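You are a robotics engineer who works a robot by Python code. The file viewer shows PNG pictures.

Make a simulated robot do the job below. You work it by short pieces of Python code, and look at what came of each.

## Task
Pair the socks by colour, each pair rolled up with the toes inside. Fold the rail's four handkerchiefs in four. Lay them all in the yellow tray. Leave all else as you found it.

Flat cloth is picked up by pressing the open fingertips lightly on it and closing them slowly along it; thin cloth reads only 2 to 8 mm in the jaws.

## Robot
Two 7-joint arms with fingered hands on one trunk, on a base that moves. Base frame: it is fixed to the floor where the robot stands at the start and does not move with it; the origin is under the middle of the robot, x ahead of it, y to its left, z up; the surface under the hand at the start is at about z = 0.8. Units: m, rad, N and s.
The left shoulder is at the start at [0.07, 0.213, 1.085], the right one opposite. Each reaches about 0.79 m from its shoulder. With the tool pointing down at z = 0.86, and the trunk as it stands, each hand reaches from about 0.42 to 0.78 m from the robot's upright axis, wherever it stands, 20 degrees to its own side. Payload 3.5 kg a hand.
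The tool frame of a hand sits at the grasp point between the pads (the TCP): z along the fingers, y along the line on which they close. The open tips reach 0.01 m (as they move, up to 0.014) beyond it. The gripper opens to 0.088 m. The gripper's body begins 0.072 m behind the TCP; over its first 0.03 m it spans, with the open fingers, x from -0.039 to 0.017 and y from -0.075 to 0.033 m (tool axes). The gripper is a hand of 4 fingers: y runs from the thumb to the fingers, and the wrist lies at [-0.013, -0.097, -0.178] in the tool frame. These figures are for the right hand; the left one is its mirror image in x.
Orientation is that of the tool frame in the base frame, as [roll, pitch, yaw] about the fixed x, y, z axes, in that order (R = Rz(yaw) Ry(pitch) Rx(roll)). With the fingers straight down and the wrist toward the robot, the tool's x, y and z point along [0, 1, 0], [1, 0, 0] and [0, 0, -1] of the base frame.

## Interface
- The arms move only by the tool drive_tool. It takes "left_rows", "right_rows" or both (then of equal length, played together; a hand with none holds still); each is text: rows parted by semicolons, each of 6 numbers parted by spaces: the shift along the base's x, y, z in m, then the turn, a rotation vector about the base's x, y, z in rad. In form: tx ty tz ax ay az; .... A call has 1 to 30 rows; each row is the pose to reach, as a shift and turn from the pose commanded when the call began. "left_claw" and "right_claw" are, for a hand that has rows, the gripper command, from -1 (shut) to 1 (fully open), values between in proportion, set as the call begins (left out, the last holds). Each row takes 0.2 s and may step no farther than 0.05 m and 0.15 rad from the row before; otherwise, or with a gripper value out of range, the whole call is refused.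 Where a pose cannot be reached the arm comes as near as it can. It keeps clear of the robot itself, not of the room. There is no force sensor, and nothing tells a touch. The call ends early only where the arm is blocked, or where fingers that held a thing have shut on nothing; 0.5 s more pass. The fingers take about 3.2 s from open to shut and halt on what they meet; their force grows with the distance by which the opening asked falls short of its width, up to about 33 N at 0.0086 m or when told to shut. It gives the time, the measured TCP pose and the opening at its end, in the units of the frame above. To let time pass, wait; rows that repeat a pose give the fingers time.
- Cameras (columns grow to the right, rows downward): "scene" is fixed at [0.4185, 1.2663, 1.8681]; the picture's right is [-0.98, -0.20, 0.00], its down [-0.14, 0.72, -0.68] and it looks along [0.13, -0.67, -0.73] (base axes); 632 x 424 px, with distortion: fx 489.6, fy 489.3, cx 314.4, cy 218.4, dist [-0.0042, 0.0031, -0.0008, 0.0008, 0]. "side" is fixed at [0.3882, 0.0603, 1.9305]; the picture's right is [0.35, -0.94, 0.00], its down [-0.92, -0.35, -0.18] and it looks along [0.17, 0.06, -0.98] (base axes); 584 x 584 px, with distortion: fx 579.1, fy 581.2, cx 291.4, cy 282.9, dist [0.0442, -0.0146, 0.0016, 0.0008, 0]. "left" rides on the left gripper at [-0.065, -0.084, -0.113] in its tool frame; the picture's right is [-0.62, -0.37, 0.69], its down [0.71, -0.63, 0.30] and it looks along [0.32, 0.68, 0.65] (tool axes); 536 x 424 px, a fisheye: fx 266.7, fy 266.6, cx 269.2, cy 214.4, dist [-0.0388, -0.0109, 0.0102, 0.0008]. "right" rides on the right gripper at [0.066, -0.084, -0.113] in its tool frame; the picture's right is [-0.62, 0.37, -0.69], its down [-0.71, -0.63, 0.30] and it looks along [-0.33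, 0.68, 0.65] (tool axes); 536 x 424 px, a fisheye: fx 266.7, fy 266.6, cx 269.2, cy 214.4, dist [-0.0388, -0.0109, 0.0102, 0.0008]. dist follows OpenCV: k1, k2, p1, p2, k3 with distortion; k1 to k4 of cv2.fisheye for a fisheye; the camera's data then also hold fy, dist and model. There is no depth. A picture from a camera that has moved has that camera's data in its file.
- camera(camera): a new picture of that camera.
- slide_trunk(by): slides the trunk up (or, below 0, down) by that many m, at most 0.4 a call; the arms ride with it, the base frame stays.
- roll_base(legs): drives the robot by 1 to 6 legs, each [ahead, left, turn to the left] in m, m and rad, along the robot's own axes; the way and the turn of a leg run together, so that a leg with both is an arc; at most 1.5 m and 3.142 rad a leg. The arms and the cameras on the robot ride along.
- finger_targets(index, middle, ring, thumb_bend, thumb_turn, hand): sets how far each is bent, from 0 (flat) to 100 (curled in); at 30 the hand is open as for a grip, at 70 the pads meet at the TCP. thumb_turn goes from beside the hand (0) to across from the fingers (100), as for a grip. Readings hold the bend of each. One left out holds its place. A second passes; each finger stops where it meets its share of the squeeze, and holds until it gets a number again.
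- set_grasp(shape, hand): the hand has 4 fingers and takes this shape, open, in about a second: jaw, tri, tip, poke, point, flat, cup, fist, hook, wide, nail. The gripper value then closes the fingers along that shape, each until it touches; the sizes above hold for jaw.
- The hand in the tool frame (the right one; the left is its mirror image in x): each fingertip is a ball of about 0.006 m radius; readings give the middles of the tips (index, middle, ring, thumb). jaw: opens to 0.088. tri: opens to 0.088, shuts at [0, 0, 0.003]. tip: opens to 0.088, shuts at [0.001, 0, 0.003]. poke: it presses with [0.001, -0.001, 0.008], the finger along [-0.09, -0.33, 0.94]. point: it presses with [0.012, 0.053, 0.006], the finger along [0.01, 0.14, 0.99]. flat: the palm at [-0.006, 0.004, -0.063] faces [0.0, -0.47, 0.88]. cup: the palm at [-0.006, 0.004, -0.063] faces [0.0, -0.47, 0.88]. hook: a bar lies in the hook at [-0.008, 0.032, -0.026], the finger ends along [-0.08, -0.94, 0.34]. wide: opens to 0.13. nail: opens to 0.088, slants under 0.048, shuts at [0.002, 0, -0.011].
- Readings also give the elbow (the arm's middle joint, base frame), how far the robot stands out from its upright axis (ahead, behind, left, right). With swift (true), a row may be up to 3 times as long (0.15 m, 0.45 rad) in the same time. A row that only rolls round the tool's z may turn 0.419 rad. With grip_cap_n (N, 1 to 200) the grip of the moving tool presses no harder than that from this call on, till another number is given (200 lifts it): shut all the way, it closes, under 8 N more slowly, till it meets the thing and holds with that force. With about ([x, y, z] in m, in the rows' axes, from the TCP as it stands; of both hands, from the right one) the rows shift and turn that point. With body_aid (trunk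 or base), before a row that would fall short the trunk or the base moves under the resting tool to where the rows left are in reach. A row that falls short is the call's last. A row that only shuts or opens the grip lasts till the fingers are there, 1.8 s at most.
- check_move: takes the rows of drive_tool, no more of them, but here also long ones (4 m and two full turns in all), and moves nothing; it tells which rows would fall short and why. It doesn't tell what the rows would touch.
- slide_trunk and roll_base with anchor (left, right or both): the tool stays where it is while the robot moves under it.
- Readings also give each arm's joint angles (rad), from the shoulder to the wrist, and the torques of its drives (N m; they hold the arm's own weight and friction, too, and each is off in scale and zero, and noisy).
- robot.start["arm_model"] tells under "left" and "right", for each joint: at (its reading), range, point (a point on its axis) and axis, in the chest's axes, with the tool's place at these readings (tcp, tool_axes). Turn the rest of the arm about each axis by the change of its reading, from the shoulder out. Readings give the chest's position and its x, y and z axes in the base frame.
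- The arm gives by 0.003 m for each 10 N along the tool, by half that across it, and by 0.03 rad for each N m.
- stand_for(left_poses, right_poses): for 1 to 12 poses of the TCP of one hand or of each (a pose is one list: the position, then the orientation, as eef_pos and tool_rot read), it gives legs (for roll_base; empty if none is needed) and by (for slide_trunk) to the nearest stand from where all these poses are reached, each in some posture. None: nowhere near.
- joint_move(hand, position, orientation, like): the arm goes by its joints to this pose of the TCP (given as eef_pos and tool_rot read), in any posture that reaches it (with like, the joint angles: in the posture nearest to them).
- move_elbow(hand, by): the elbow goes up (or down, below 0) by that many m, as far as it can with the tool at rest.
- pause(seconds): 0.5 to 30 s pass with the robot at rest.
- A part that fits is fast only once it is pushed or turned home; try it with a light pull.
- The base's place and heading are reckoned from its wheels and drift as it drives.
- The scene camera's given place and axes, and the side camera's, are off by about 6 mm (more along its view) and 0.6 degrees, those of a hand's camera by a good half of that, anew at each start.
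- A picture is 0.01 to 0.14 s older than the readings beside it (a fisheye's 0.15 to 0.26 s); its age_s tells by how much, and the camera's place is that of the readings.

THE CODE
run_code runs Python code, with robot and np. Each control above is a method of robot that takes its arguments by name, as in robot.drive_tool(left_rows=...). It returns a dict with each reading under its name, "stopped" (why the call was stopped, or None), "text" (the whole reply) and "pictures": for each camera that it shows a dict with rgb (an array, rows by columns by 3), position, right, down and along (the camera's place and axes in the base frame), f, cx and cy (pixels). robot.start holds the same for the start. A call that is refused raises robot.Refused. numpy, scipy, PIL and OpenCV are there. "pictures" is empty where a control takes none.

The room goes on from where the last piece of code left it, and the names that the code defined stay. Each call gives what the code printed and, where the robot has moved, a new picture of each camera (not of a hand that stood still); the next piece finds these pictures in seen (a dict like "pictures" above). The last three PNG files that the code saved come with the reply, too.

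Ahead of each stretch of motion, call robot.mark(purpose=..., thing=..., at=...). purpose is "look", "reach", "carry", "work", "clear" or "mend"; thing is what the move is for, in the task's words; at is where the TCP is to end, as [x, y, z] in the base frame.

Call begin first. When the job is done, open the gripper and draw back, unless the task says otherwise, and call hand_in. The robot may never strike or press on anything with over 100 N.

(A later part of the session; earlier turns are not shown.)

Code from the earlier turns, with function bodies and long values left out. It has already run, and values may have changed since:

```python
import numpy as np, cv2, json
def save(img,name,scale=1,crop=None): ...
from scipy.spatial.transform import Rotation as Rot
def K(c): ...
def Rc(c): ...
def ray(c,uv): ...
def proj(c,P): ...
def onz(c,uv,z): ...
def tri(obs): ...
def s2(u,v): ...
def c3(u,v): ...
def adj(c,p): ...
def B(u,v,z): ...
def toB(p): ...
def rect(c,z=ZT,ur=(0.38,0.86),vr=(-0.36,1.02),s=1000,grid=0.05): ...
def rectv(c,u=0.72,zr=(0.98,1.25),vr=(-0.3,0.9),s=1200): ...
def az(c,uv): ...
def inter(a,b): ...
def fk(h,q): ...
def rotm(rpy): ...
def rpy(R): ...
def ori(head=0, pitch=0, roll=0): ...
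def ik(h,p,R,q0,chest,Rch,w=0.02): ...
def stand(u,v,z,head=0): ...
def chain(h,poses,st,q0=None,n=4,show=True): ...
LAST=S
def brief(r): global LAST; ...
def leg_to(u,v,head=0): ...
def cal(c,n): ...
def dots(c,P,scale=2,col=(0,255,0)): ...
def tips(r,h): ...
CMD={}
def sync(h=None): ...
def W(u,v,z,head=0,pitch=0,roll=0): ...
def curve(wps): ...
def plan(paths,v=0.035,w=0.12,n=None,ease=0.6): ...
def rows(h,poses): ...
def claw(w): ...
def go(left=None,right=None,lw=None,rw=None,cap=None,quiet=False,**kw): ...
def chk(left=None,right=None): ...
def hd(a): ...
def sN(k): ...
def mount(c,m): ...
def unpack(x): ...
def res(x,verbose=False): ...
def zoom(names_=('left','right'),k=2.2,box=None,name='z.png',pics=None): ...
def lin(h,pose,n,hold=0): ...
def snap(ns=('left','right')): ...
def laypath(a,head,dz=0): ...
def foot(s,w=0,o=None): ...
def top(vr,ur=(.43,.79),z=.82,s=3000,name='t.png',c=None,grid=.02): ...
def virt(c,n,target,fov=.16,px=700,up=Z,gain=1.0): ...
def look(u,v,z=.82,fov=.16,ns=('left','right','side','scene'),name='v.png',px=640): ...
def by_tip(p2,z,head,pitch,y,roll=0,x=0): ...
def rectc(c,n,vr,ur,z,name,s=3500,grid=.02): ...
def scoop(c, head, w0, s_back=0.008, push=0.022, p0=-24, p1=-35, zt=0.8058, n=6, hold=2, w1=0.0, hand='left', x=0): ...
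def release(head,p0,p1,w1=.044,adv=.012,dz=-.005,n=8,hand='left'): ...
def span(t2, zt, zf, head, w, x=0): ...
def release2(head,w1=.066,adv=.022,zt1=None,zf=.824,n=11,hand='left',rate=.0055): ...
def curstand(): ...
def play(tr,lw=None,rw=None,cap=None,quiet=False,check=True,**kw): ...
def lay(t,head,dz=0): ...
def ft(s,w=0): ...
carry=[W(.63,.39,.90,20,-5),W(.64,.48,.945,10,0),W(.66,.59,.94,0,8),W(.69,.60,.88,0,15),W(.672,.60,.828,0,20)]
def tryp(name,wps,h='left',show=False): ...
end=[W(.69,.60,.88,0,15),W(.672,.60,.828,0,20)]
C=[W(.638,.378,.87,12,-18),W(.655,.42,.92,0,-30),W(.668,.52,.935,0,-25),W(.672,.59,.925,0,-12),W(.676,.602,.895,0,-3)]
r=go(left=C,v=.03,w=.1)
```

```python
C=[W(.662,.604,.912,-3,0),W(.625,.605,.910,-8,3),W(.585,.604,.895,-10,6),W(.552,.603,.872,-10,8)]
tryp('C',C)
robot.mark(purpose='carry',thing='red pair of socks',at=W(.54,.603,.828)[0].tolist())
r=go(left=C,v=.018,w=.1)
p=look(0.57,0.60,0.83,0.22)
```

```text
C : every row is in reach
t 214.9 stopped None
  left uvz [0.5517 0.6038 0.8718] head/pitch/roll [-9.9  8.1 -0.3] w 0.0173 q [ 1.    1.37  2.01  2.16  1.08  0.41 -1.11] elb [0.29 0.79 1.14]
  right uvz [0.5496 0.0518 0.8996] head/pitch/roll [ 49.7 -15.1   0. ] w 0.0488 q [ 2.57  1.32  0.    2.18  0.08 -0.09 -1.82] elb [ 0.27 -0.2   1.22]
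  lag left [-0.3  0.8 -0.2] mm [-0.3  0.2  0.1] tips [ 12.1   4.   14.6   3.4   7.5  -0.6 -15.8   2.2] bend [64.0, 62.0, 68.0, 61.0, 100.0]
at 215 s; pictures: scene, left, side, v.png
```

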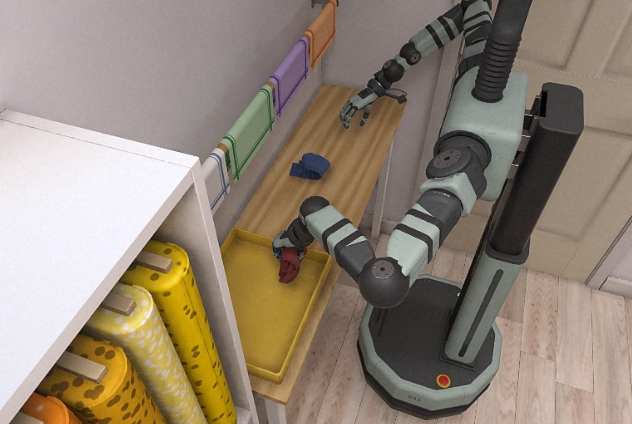

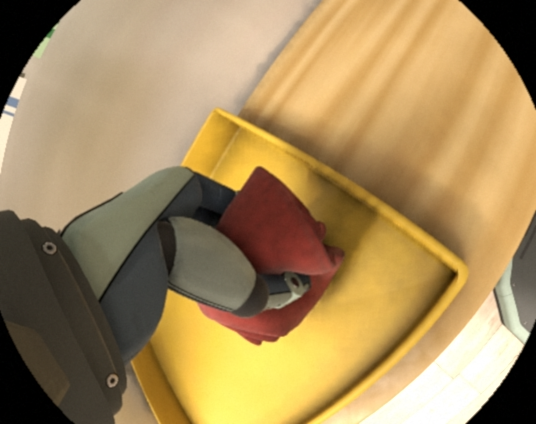

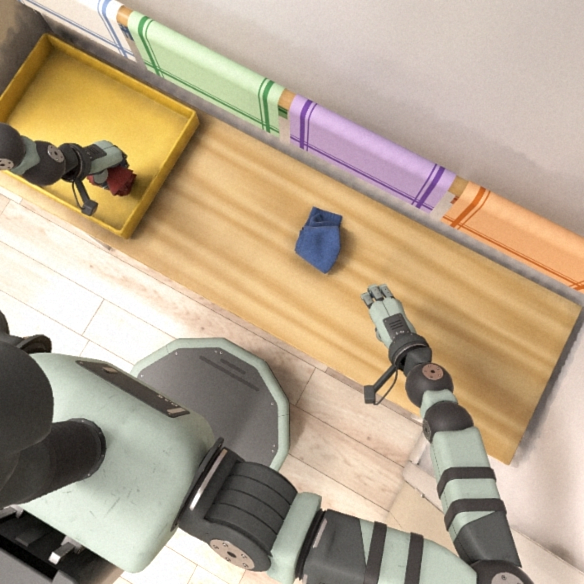

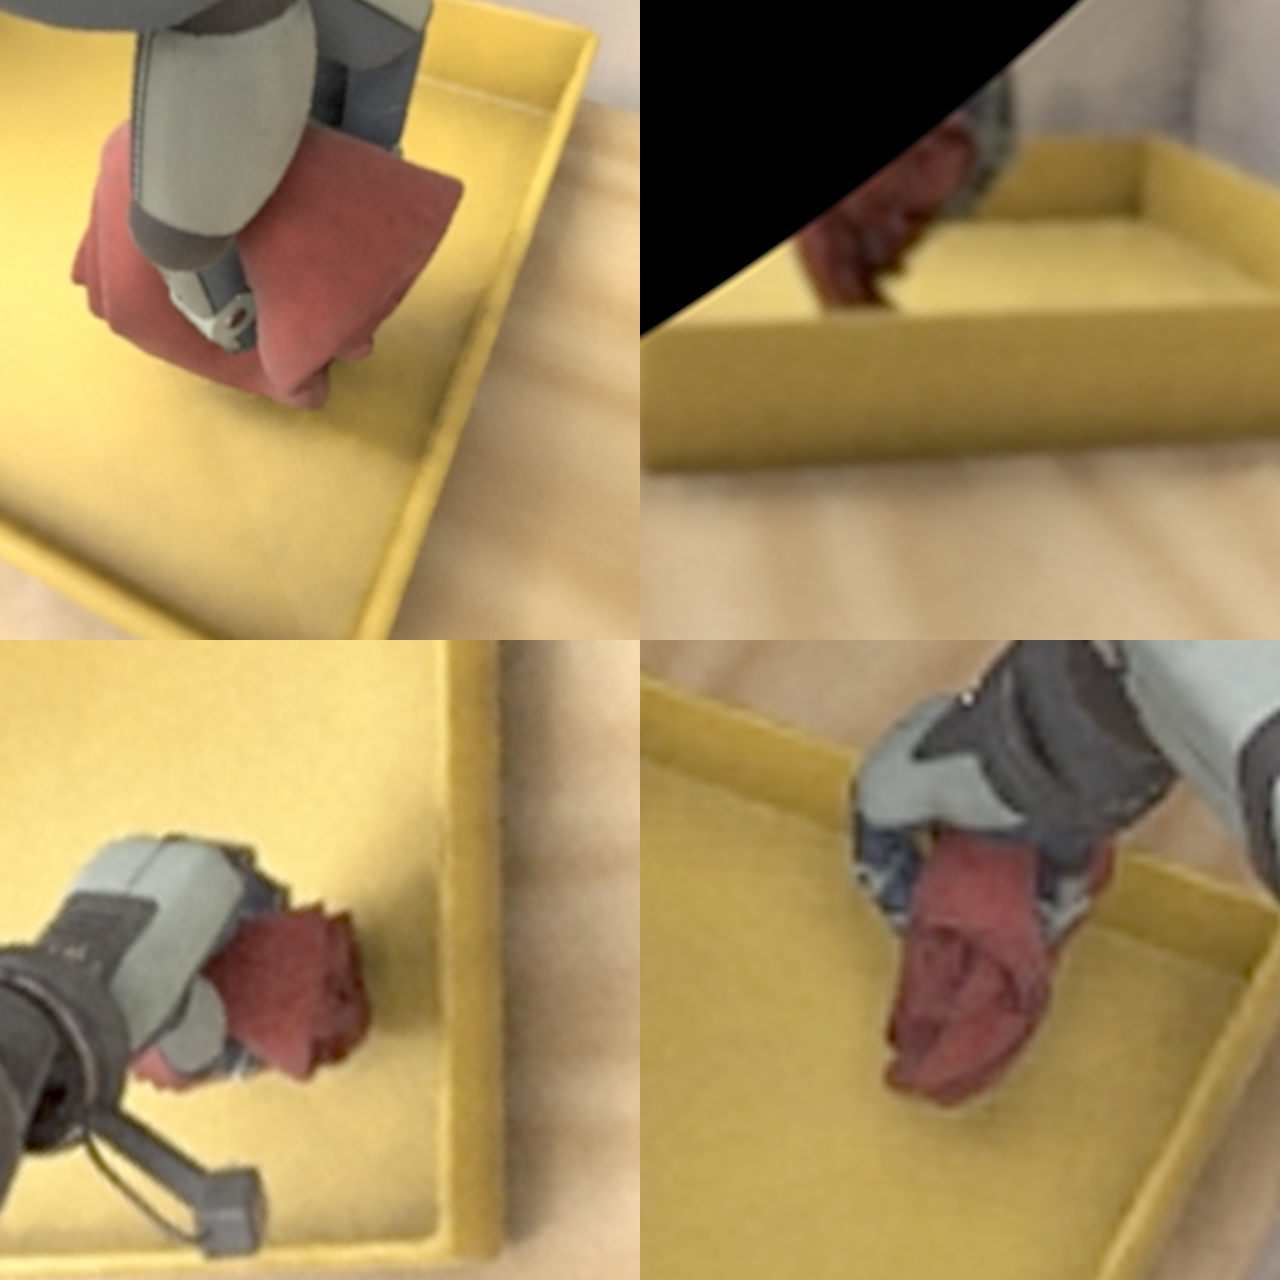

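```python
C=[W(.538,.602,.852,-10,10),W(.536,.601,.836,-10,12),W(.542,.600,.826,-10,14)]
r=go(left=C,v=.012,w=.1,quiet=True)
p0=look(0.55,0.60,0.83,0.2,name='v0.png')
robot.mark(purpose='clear',thing='red pair of socks',at=W(.544,.60,.828)[0].tolist())
r=play({'left':lin('left',W(.544,.600,.829,-10,6),8,1)},lw=.072)
p=look(0.55,0.60,0.83,0.2)
```

```text
t 219.2 stopped None
  left uvz [0.5442 0.601  0.8295] head/pitch/roll [-9.8  6.4 -0.1] w 0.072 q [ 0.9   1.39  1.9   2.15  0.83  0.51 -1.23] elb [0.28 0.79 1.13]
  right uvz [0.5497 0.0518 0.8996] head/pitch/roll [ 49.7 -15.1   0. ] w 0.0488 q [ 2.57  1.32  0.    2.18  0.08 -0.09 -1.82] elb [ 0.27 -0.2   1.22]
  lag left [0.2 1.  0.5] mm [-0.   0.4  0.2] tips [ 40.9   3.8  42.5   3.1  42.4  -0.1 -43.5   1.4] bend [38.0, 37.0, 37.0, 38.0, 98.0]
at 219 s; pictures: scene, left, side, v0.png, v.png
```

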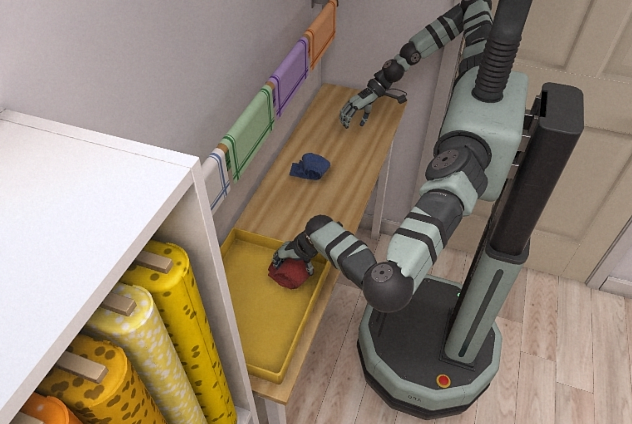

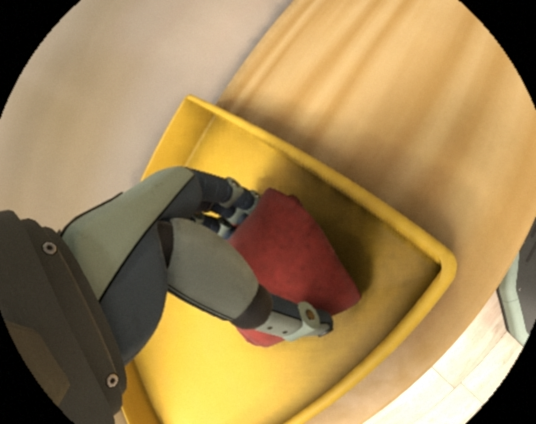

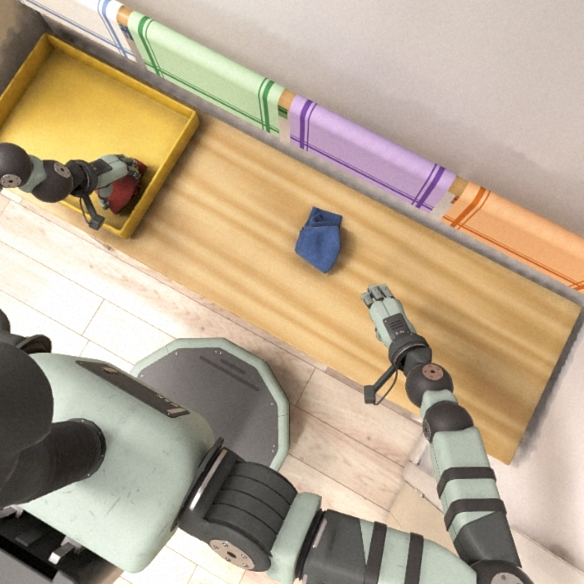

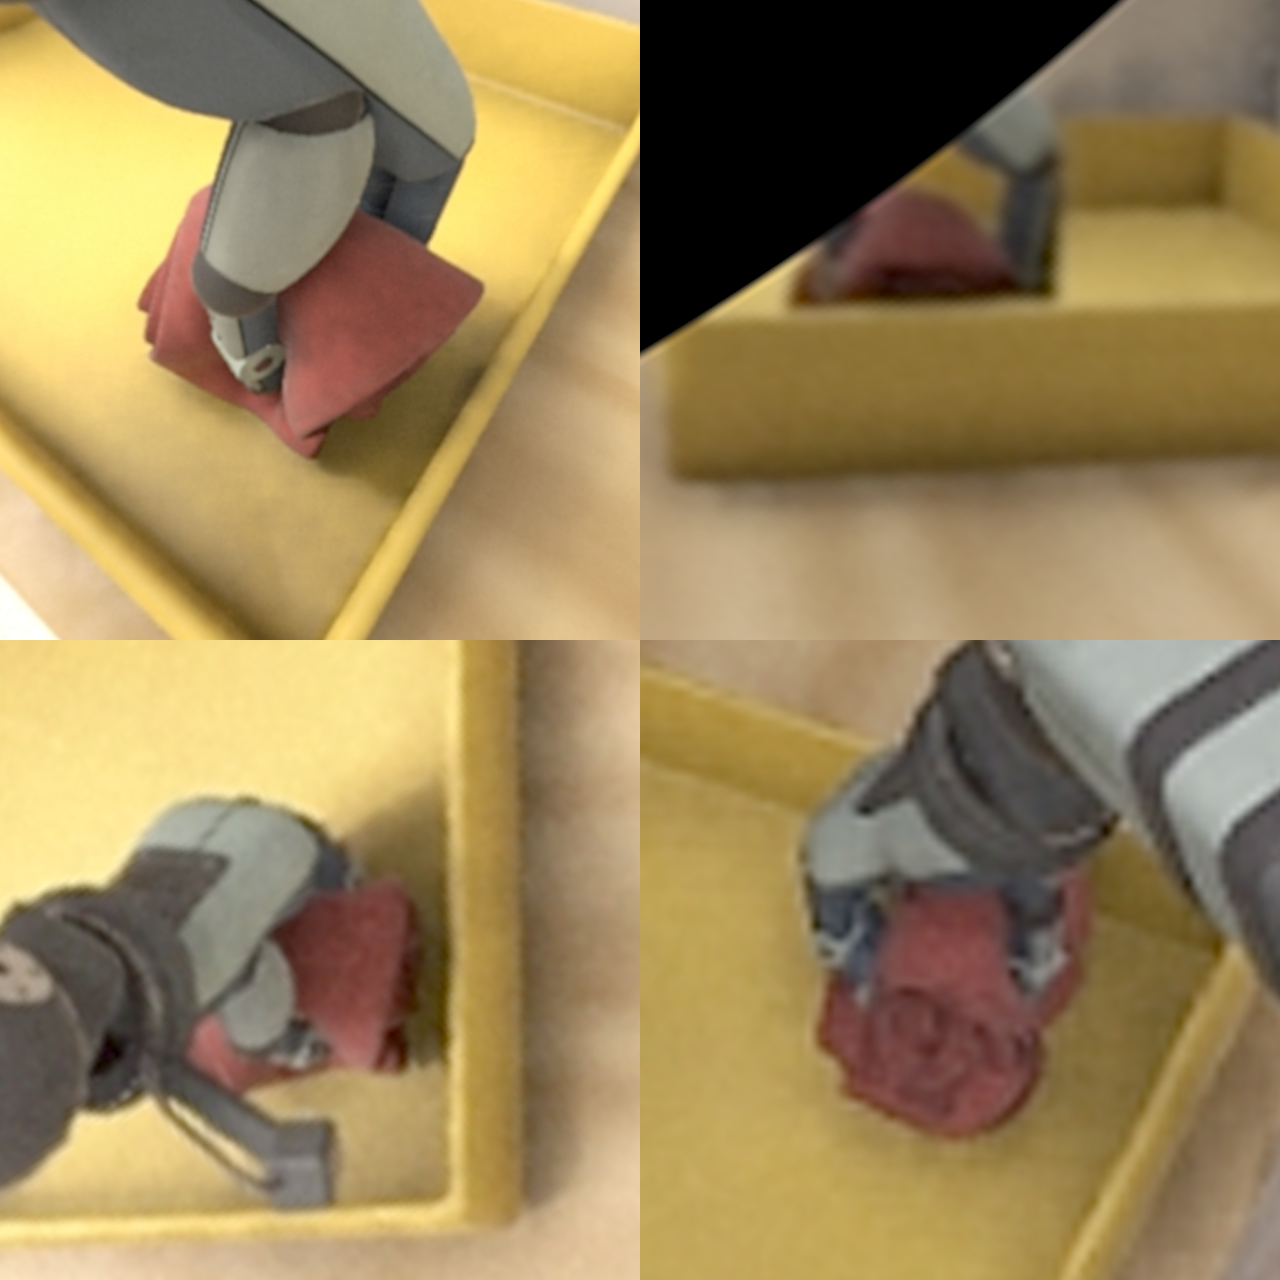

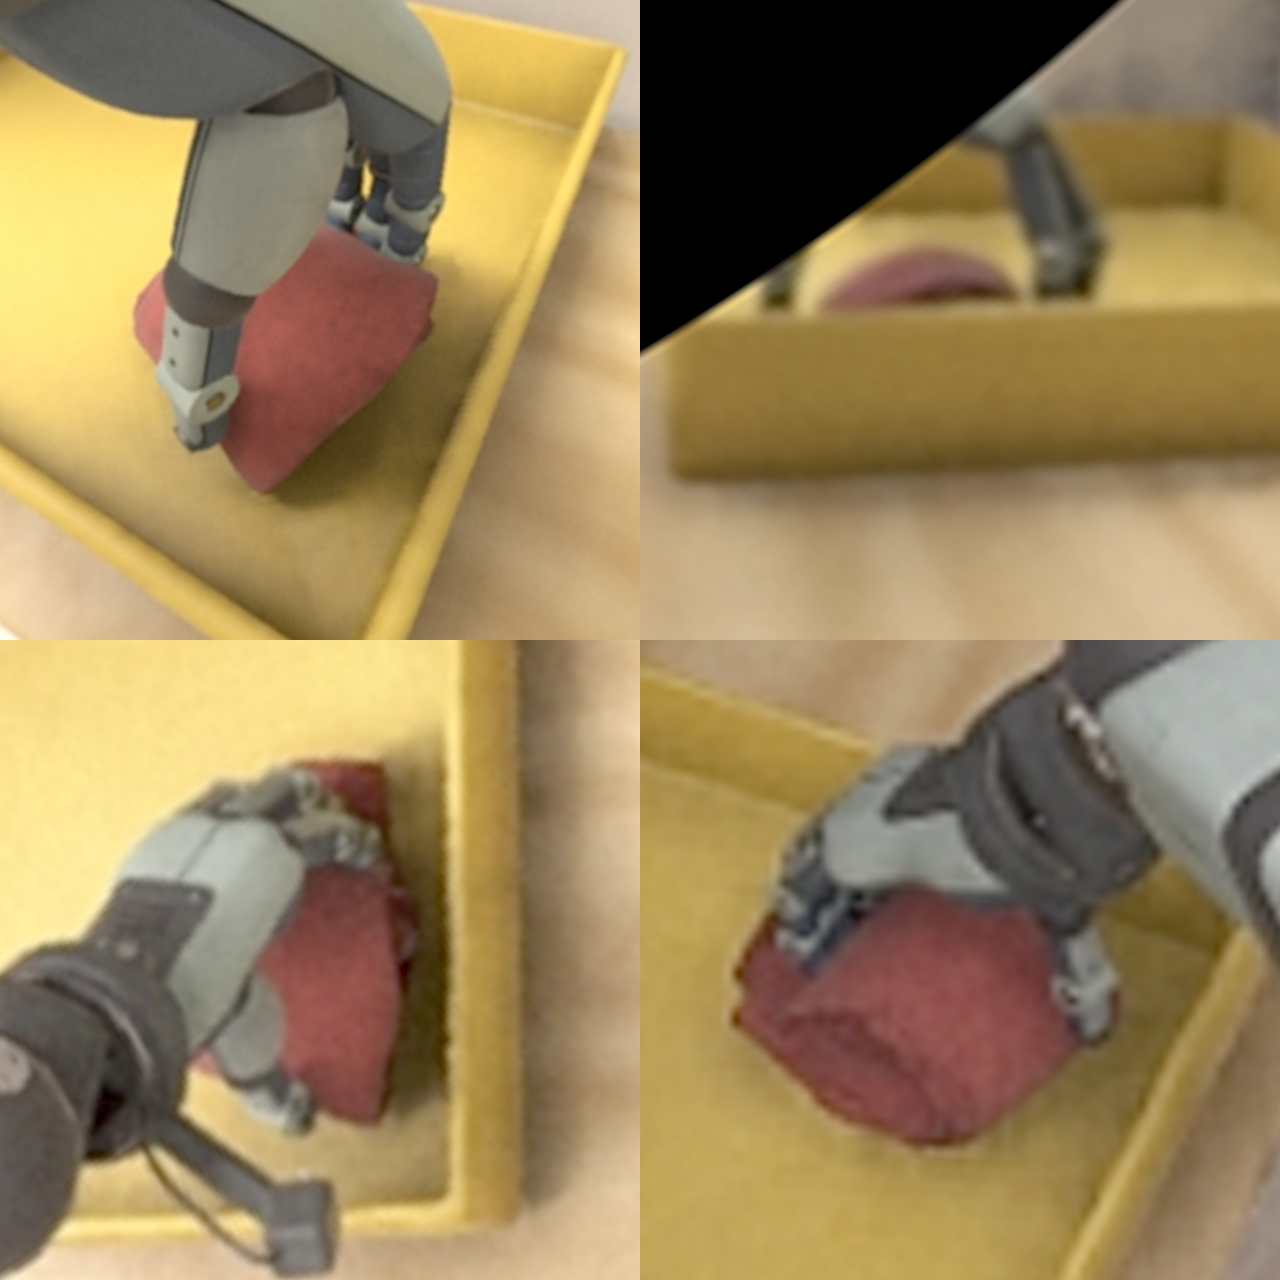

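```python
C=[W(.545,.600,.875,-10,4),W(.55,.575,.905,-10,0),W(.56,.53,.91,-8,-3)]
robot.mark(purpose='clear',thing='red pair of socks',at=C[-1][0].tolist())
r=go(left=C,v=.025,w=.1)
p=look(0.555,0.60,0.825,0.18)
```

```text
t 221.2 stopped None
  left uvz [0.56   0.531  0.9106] head/pitch/roll [-8.2 -2.7 -0.2] w 0.072 q [ 1.07  1.22  2.05  2.38  1.22  0.67 -0.77] elb [0.33 0.78 1.13]
  right uvz [0.55   0.0513 0.8992] head/pitch/roll [ 49.7 -15.1   0. ] w 0.0488 q [ 2.56  1.32  0.01  2.18  0.08 -0.09 -1.82] elb [ 0.27 -0.2   1.22]
  lag left [-0.   1.   0.6] mm [-0.1  0.4 -0.2] tips [ 40.9   3.8  42.5   3.1  42.4  -0.1 -43.5   1.4] bend [37.0, 37.0, 37.0, 38.0, 98.0]
at 221 s; pictures: scene, left, side, v.png
```

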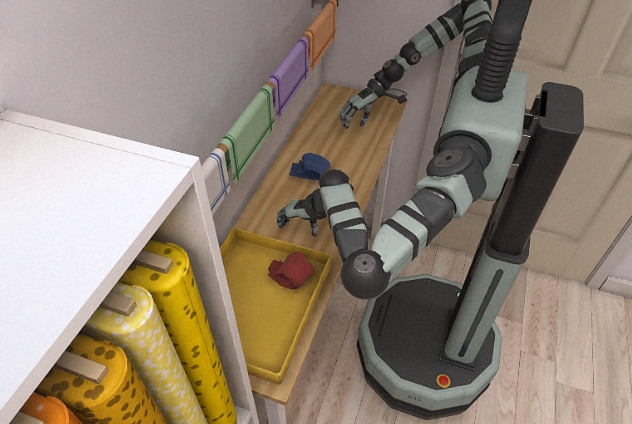

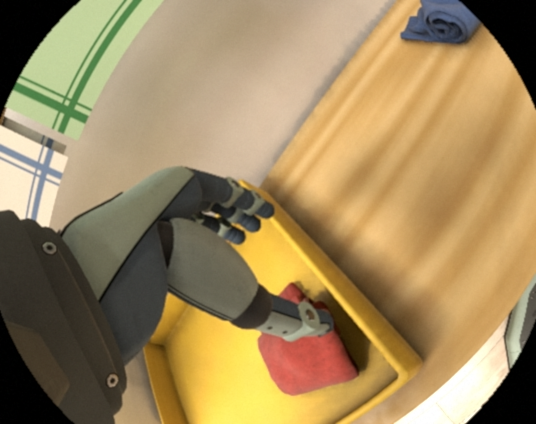

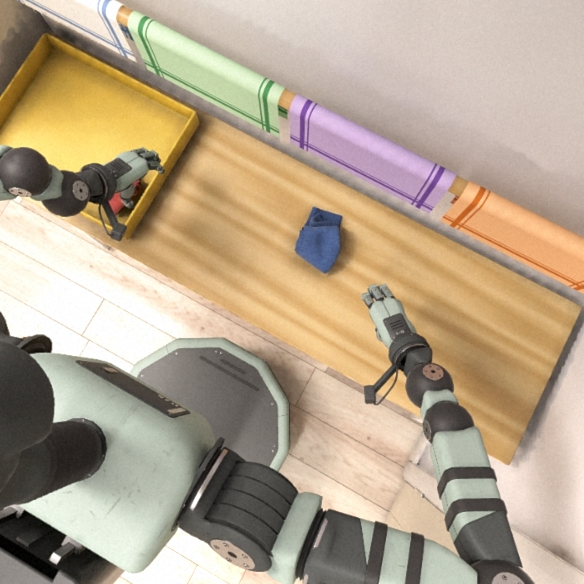

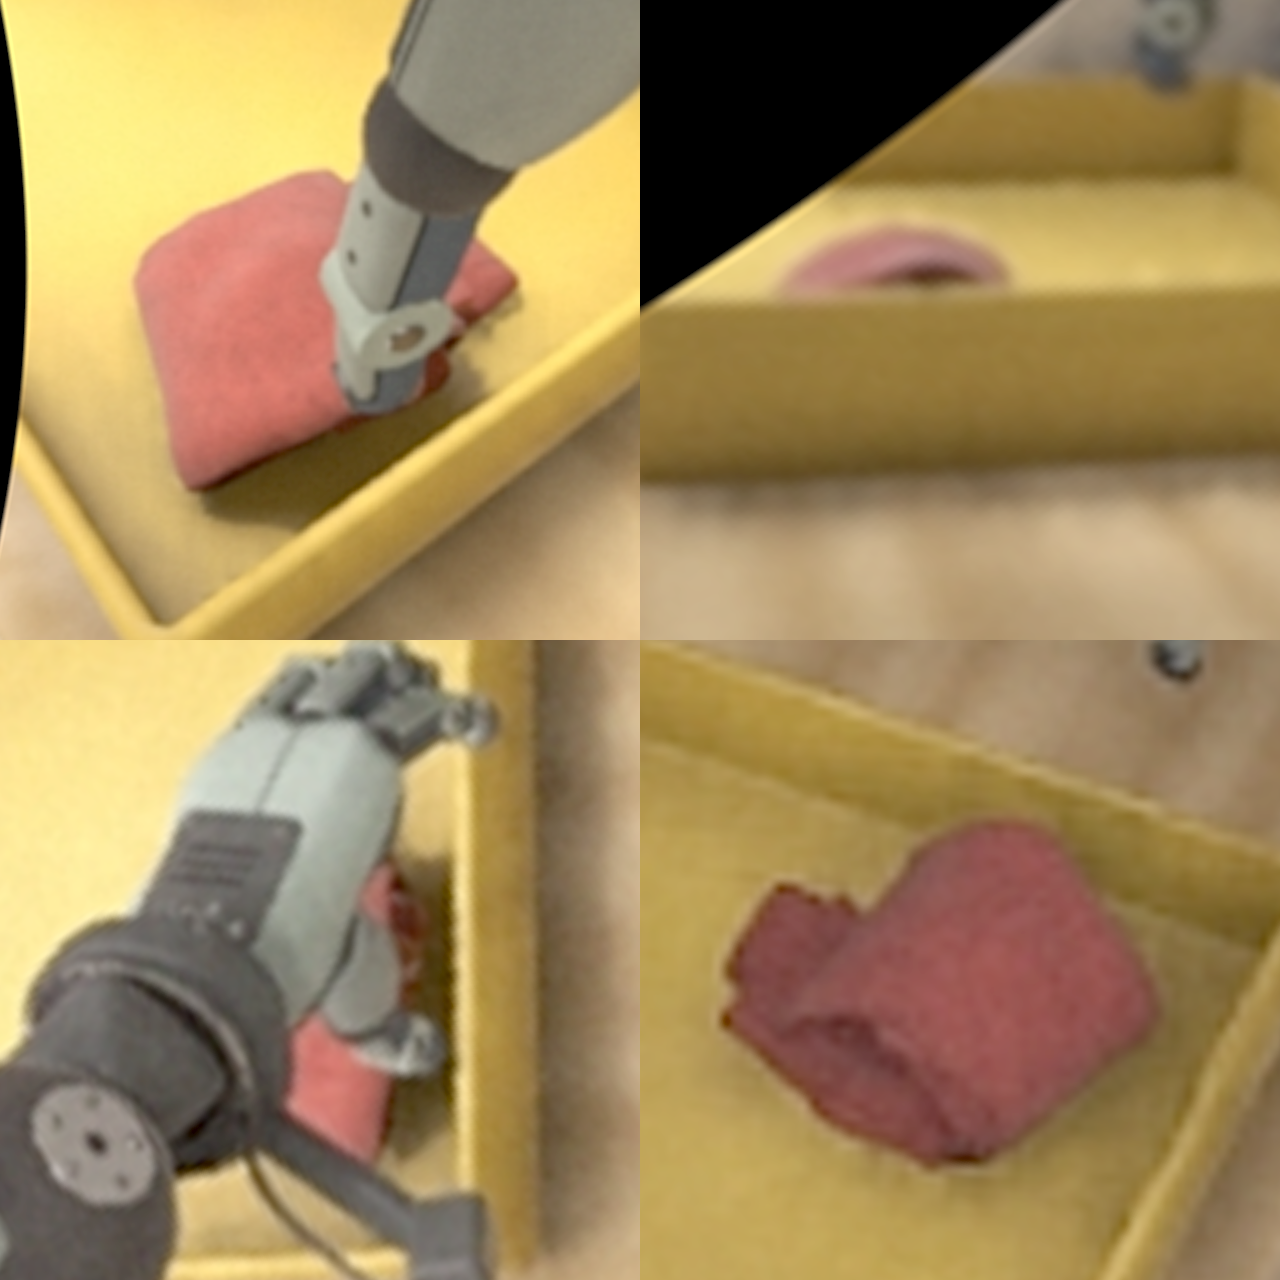

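```python
def trypath(name,wps,h='left',show=False,N=30):
    P=[CMD[h]]+wps; seq=[]
    k=max(1,N//len(wps))
    for a,b in zip(P[:-1],P[1:]):
        rv=Rot.from_matrix(b[1]@a[1].T).as_rotvec()
        seq+= [(a[0]+(b[0]-a[0])*t,Rot.from_rotvec(rv*t).as_matrix()@a[1]) for t in np.arange(1,k+1)/k]
    t=robot.check_move(**{h+'_rows':rows(h,seq)})['text'].split('\n')[0]
    print(name,':',t[:200])
    if show: chain(h,wps,curstand(),LAST[h+'_joint angles'])
for head in (8,0):
    a,tr=scoop((0.597,0.203),head,.088,s_back=.009,push=.036,p0=-16,p1=-32,zt=.8085,n=12,w1=.022)
    app=[W(.60,.38,.91,-5,-10),W(.63,.23,.885,head,-15),a]
    back=[tr[-1],W(.645,.23,.88,0,-32),W(.655,.40,.93,0,-25),W(.69,.59,.93,0,-15),W(.70,.60,.90,0,-3),W(.67,.60,.83,0,15)]
    trypath(head,app+back,show=True)
```

```text
8 : left hand would fall short: row 11, 12, 13, 14, 15 (row 11: joint 2, 5 at its end (1 is at the shoulder); short by 0.001 m and 0.07 rad; another posture of the arm reaches the last pose; with body_aid
left [0.6  0.38 0.91] err 0.0001 [1.63 0.47 1.34 2.2  1.44 0.89 0.09] elbow [0.49 0.62 1.19] wrist [0.48 0.4  1.07]
left [0.63  0.23  0.885] err 0.0002 [ 1.76 -0.33  1.04  1.55  1.43  0.62  0.57] elbow [0.48 0.39 1.21] wrist [0.49 0.22 1.03]
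left [0.635 0.208 0.825] err 0.0001 [ 1.5  -0.37  1.05  1.29  1.38  0.81  0.39] elbow [0.47 0.38 1.14] wrist [0.49 0.2  0.97]
left [0.637 0.209 0.82 ] err 0.0132 [ 1.07 -0.24  1.43  1.2   1.44  1.65  0.06] elbow [0.45 0.41 1.04] wrist [0.46 0.2  0.92]
left [0.645 0.23  0.88 ] err 0.0001 [ 1.1  -0.    1.63  1.59  1.44  1.68 -0.19] elbow [0.47 0.48 1.04] wrist [0.47 0.24 0.98]
left [0.655 0.4   0.93 ] err 0.0002 [ 1.    0.59  2.05  2.11  1.41  1.39 -0.56] elbow [0.44 0.65 1.05] wrist [0.49 0.41 1.05]
left [0.69 0.59 0.93] err 0.0002 [ 1.2   1.21  1.83  1.97  0.71  0.67 -1.18] elbow [0.33 0.77 1.14] wrist [0.55 0.6  1.08]
left [0.7 0.6 0.9] err 0.0000 [ 1.26  1.07  1.83  1.73  0.95  0.51 -1.14] elbow [0.37 0.75 1.13] wrist [0.59 0.61 1.07]
left [0.67 0.6  0.83] err 0.0000 [ 1.25  0.92  1.77  1.47  1.13  0.36 -1.14] elbow [0.4  0.73 1.12] wrist [0.62 0.61 1.03]
0 : every row is in reach
left [0.6  0.38 0.91] err 0.0001 [1.63 0.47 1.34 2.2  1.44 0.89 0.09] elbow [0.49 0.62 1.19] wrist [0.48 0.4  1.07]
left [0.63  0.23  0.885] err 0.0002 [ 1.66 -0.18  1.18  1.63  1.43  0.81  0.35] elbow [0.5  0.43 1.19] wrist [0.49 0.24 1.03]
left [0.636 0.203 0.825] err 0.0000 [ 1.52 -0.29  1.05  1.4   1.24  0.88  0.22] elbow [0.48 0.4  1.15] wrist [0.49 0.22 0.97]
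left [0.637 0.203 0.82 ] err 0.0001 [ 1.35 -0.37  0.99  1.29  1.44  1.24  0.43] elbow [0.47 0.38 1.1 ] wrist [0.46 0.22 0.92]
left [0.645 0.23  0.88 ] err 0.0002 [ 1.1  -0.    1.63  1.59  1.44  1.68 -0.19] elbow [0.47 0.48 1.04] wrist [0.47 0.24 0.98]
left [0.655 0.4   0.93 ] err 0.0002 [ 1.    0.59  2.05  2.11  1.41  1.39 -0.56] elbow [0.44 0.65 1.05] wrist [0.49 0.41 1.05]
left [0.69 0.59 0.93] err 0.0002 [ 1.2   1.21  1.83  1.97  0.71  0.67 -1.18] elbow [0.33 0.77 1.14] wrist [0.55 0.6  1.08]
left [0.7 0.6 0.9] err 0.0000 [ 1.26  1.07  1.83  1.73  0.95  0.51 -1.14] elbow [0.37 0.75 1.13] wrist [0.59 0.61 1.07]
left [0.67 0.6  0.83] err 0.0000 [ 1.25  0.92  1.77  1.47  1.13  0.36 -1.14] elbow [0.4  0.73 1.12] wrist [0.62 0.61 1.03]
at 221 s; pictures: scene, side
```

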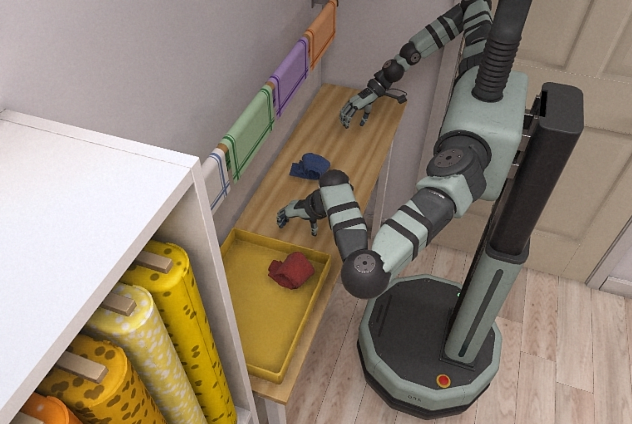

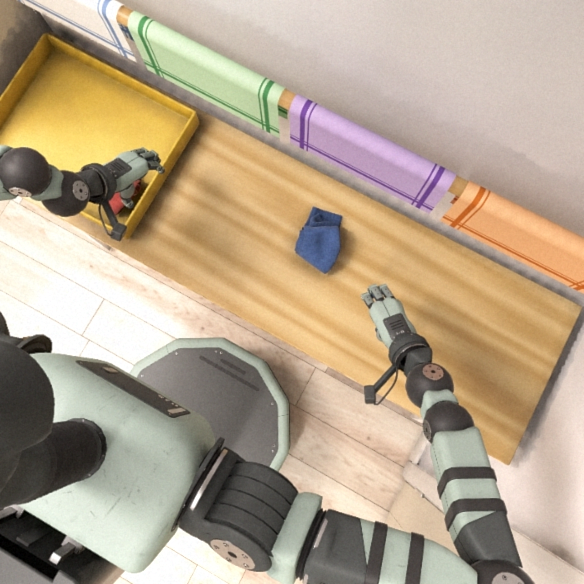

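```python
head=0
a,tr=scoop((0.597,0.204),head,.088,s_back=.009,push=.036,p0=-15,p1=-30,zt=.8085,n=12,w1=.024)
app=[W(.60,.38,.91,-5,-10),W(.632,.225,.885,head,-14),W(.635,.205,.855,head,-15),a]
robot.mark(purpose='reach',thing='blue pair of socks',at=a[0].tolist())
r=go(left=app,lw=.088,v=.035)
p0=look(0.64,0.205,0.82,0.2,name='v0.png')
```

```text
t 225.4 stopped None
  left uvz [0.6365 0.2046 0.8252] head/pitch/roll [  0.  -14.9   0. ] w 0.0878 q [ 1.59 -0.32  0.98  1.43  1.2   0.79  0.29] elb [0.48 0.39 1.16]
  right uvz [0.5497 0.0508 0.8991] head/pitch/roll [ 49.7 -15.1   0. ] w 0.0488 q [ 2.56  1.31  0.    2.19  0.07 -0.08 -1.82] elb [ 0.27 -0.2   1.22]
  lag left [0.5 0.6 0.7] mm [-0.   0.1  0. ] tips [ 48.9   1.9  49.8   3.3  50.1   0.8 -50.4   0.8] bend [30.0, 30.0, 30.0, 33.0, 98.0]
at 225 s; pictures: scene, left, side, v0.png
```

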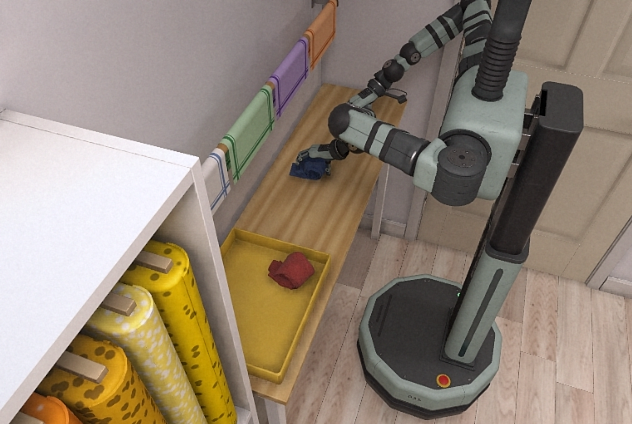

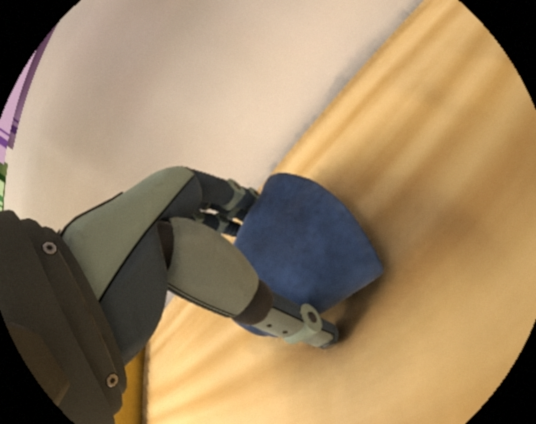

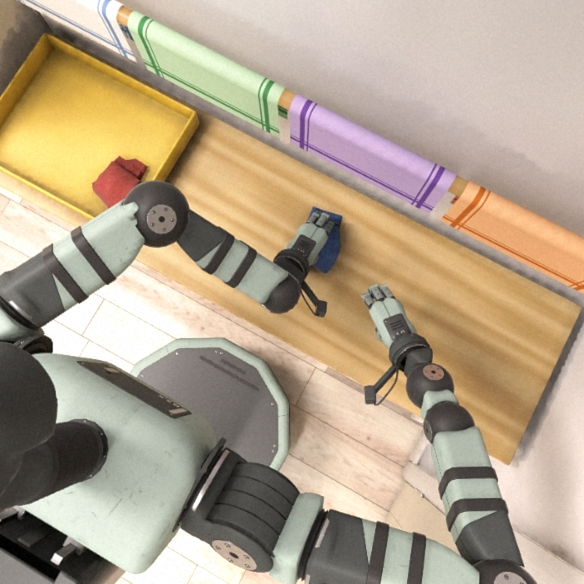

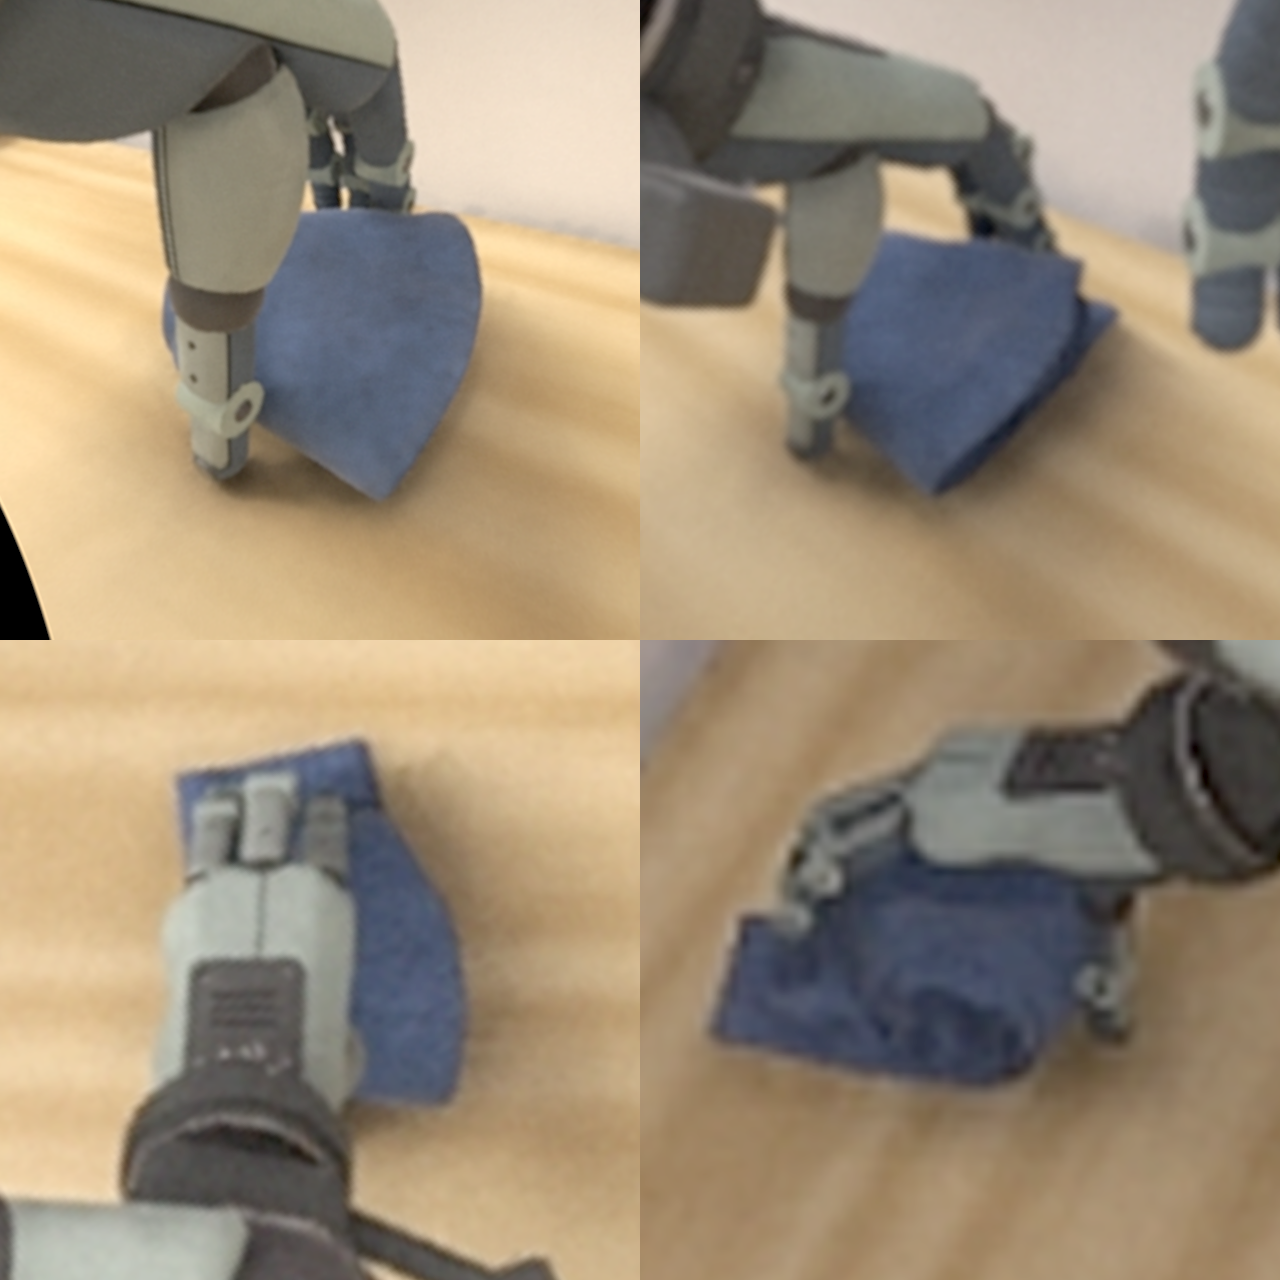

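```python
r=play({'left':tr},lw=.032)
p0=look(0.64,0.205,0.82,0.2)
```

```text
t 228.3 stopped None
  left uvz [0.6394 0.2043 0.8214] head/pitch/roll [ -0.1 -29.9  -0.1] w 0.02 q [ 1.34 -0.3   1.08  1.34  1.4   1.28  0.32] elb [0.47 0.4  1.1 ]
  right uvz [0.5497 0.0508 0.8993] head/pitch/roll [ 49.7 -15.1   0. ] w 0.0488 q [ 2.56  1.31  0.    2.19  0.08 -0.08 -1.82] elb [ 0.27 -0.2   1.22]
  lag left [0.9 0.3 1.1] mm [-0.1  0.1 -0.1] tips [ 14.5   2.6  15.6   3.   10.    0.3 -14.9   1.9] bend [61.0, 62.0, 66.0, 61.0, 100.0]
at 228 s; pictures: scene, left, side, v.png
```

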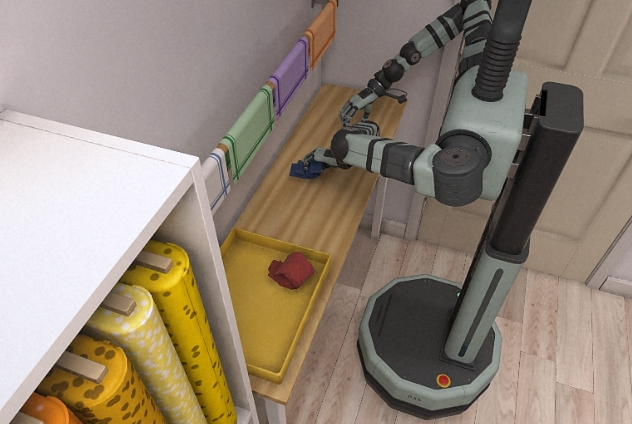

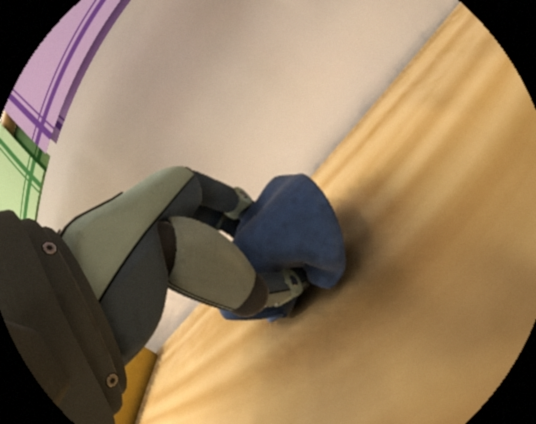

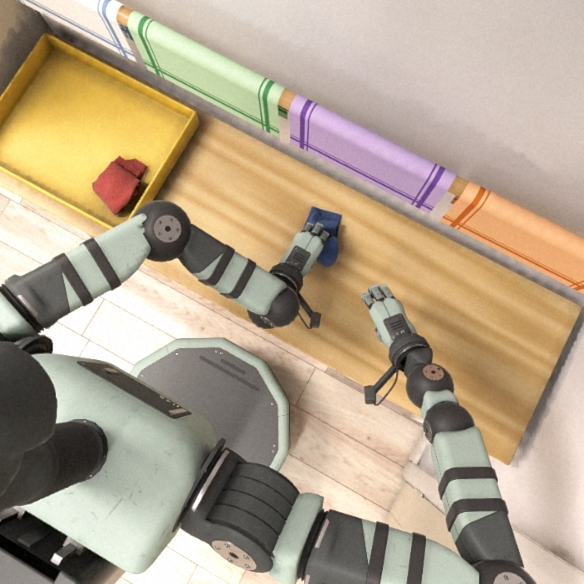

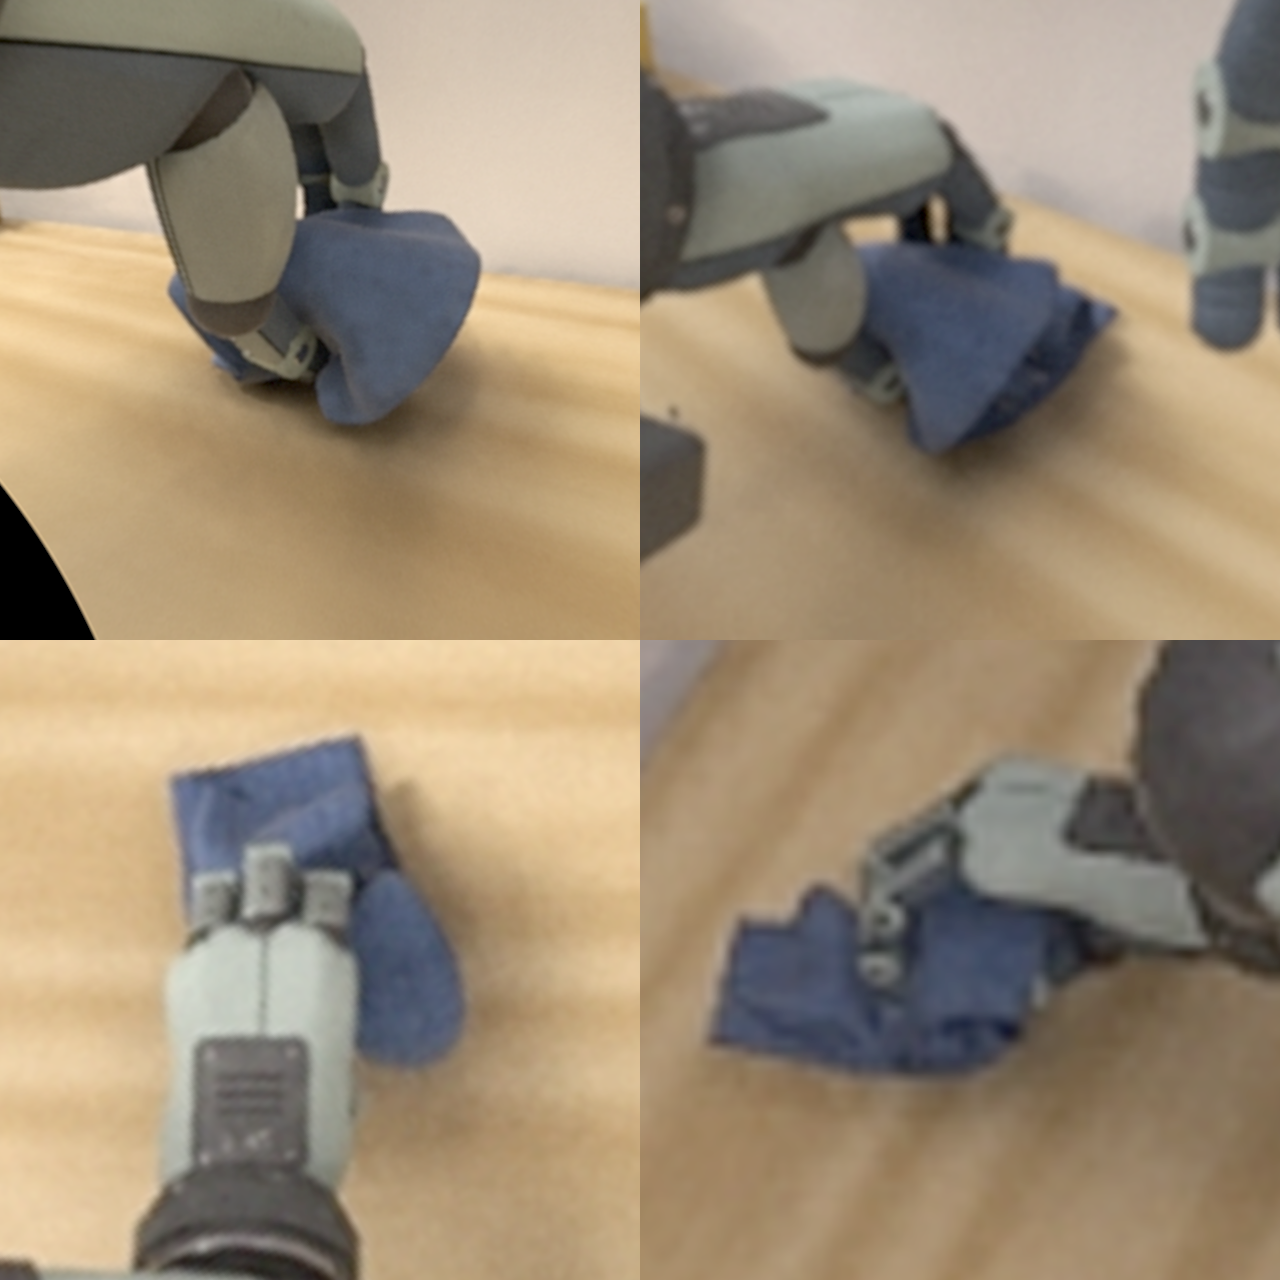

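```python
C=[W(.645,.23,.88,0,-31),W(.66,.40,.93,-4,-29),W(.688,.58,.93,-10,-27),W(.703,.604,.905,-10,-25)]
trypath('C',C,show=True)
robot.mark(purpose='carry',thing='blue pair of socks',at=W(.68,.604,.828)[0].tolist())
r=go(left=C,v=.032,w=.1)
p=look(0.69,0.60,0.85,0.22)
```

```text
C : every row is in reach
left [0.645 0.23  0.88 ] err 0.0001 [ 1.1   0.    1.64  1.59  1.44  1.66 -0.21] elbow [0.47 0.48 1.04] wrist [0.47 0.24 0.98]
left [0.66 0.4  0.93] err 0.0002 [ 1.8   0.53  0.96  2.16  0.79  1.23 -0.29] elbow [0.47 0.63 1.22] wrist [0.49 0.42 1.04]
left [0.688 0.58  0.93 ] err 0.0002 [ 2.23  0.59 -0.16  2.   -0.68  0.63 -1.03] elbow [0.42 0.67 1.3 ] wrist [0.53 0.62 1.04]
left [0.703 0.604 0.905] err 0.0000 [ 2.14  0.6  -0.15  1.86 -0.65  0.55 -0.97] elbow [0.43 0.68 1.28] wrist [0.54 0.64 1.03]
t 233.5 stopped None
  left uvz [0.7032 0.6045 0.9052] head/pitch/roll [ -9.9 -24.8  -0.3] w 0.0195 q [ 2.14  0.91  0.16  1.9  -0.38  0.48 -1.19] elb [0.38 0.74 1.25]
  right uvz [0.5498 0.0517 0.8994] head/pitch/roll [ 49.7 -15.1   0. ] w 0.0488 q [ 2.57  1.32  0.    2.18  0.08 -0.09 -1.82] elb [ 0.27 -0.2   1.22]
  lag left [0.2 0.5 0.2] mm [-0.2  0.3  0.1] tips [ 14.5   2.6  15.6   3.   10.    0.3 -14.9   1.9] bend [61.0, 62.0, 67.0, 61.0, 100.0]
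at 234 s; pictures: scene, left, side, v.png
```

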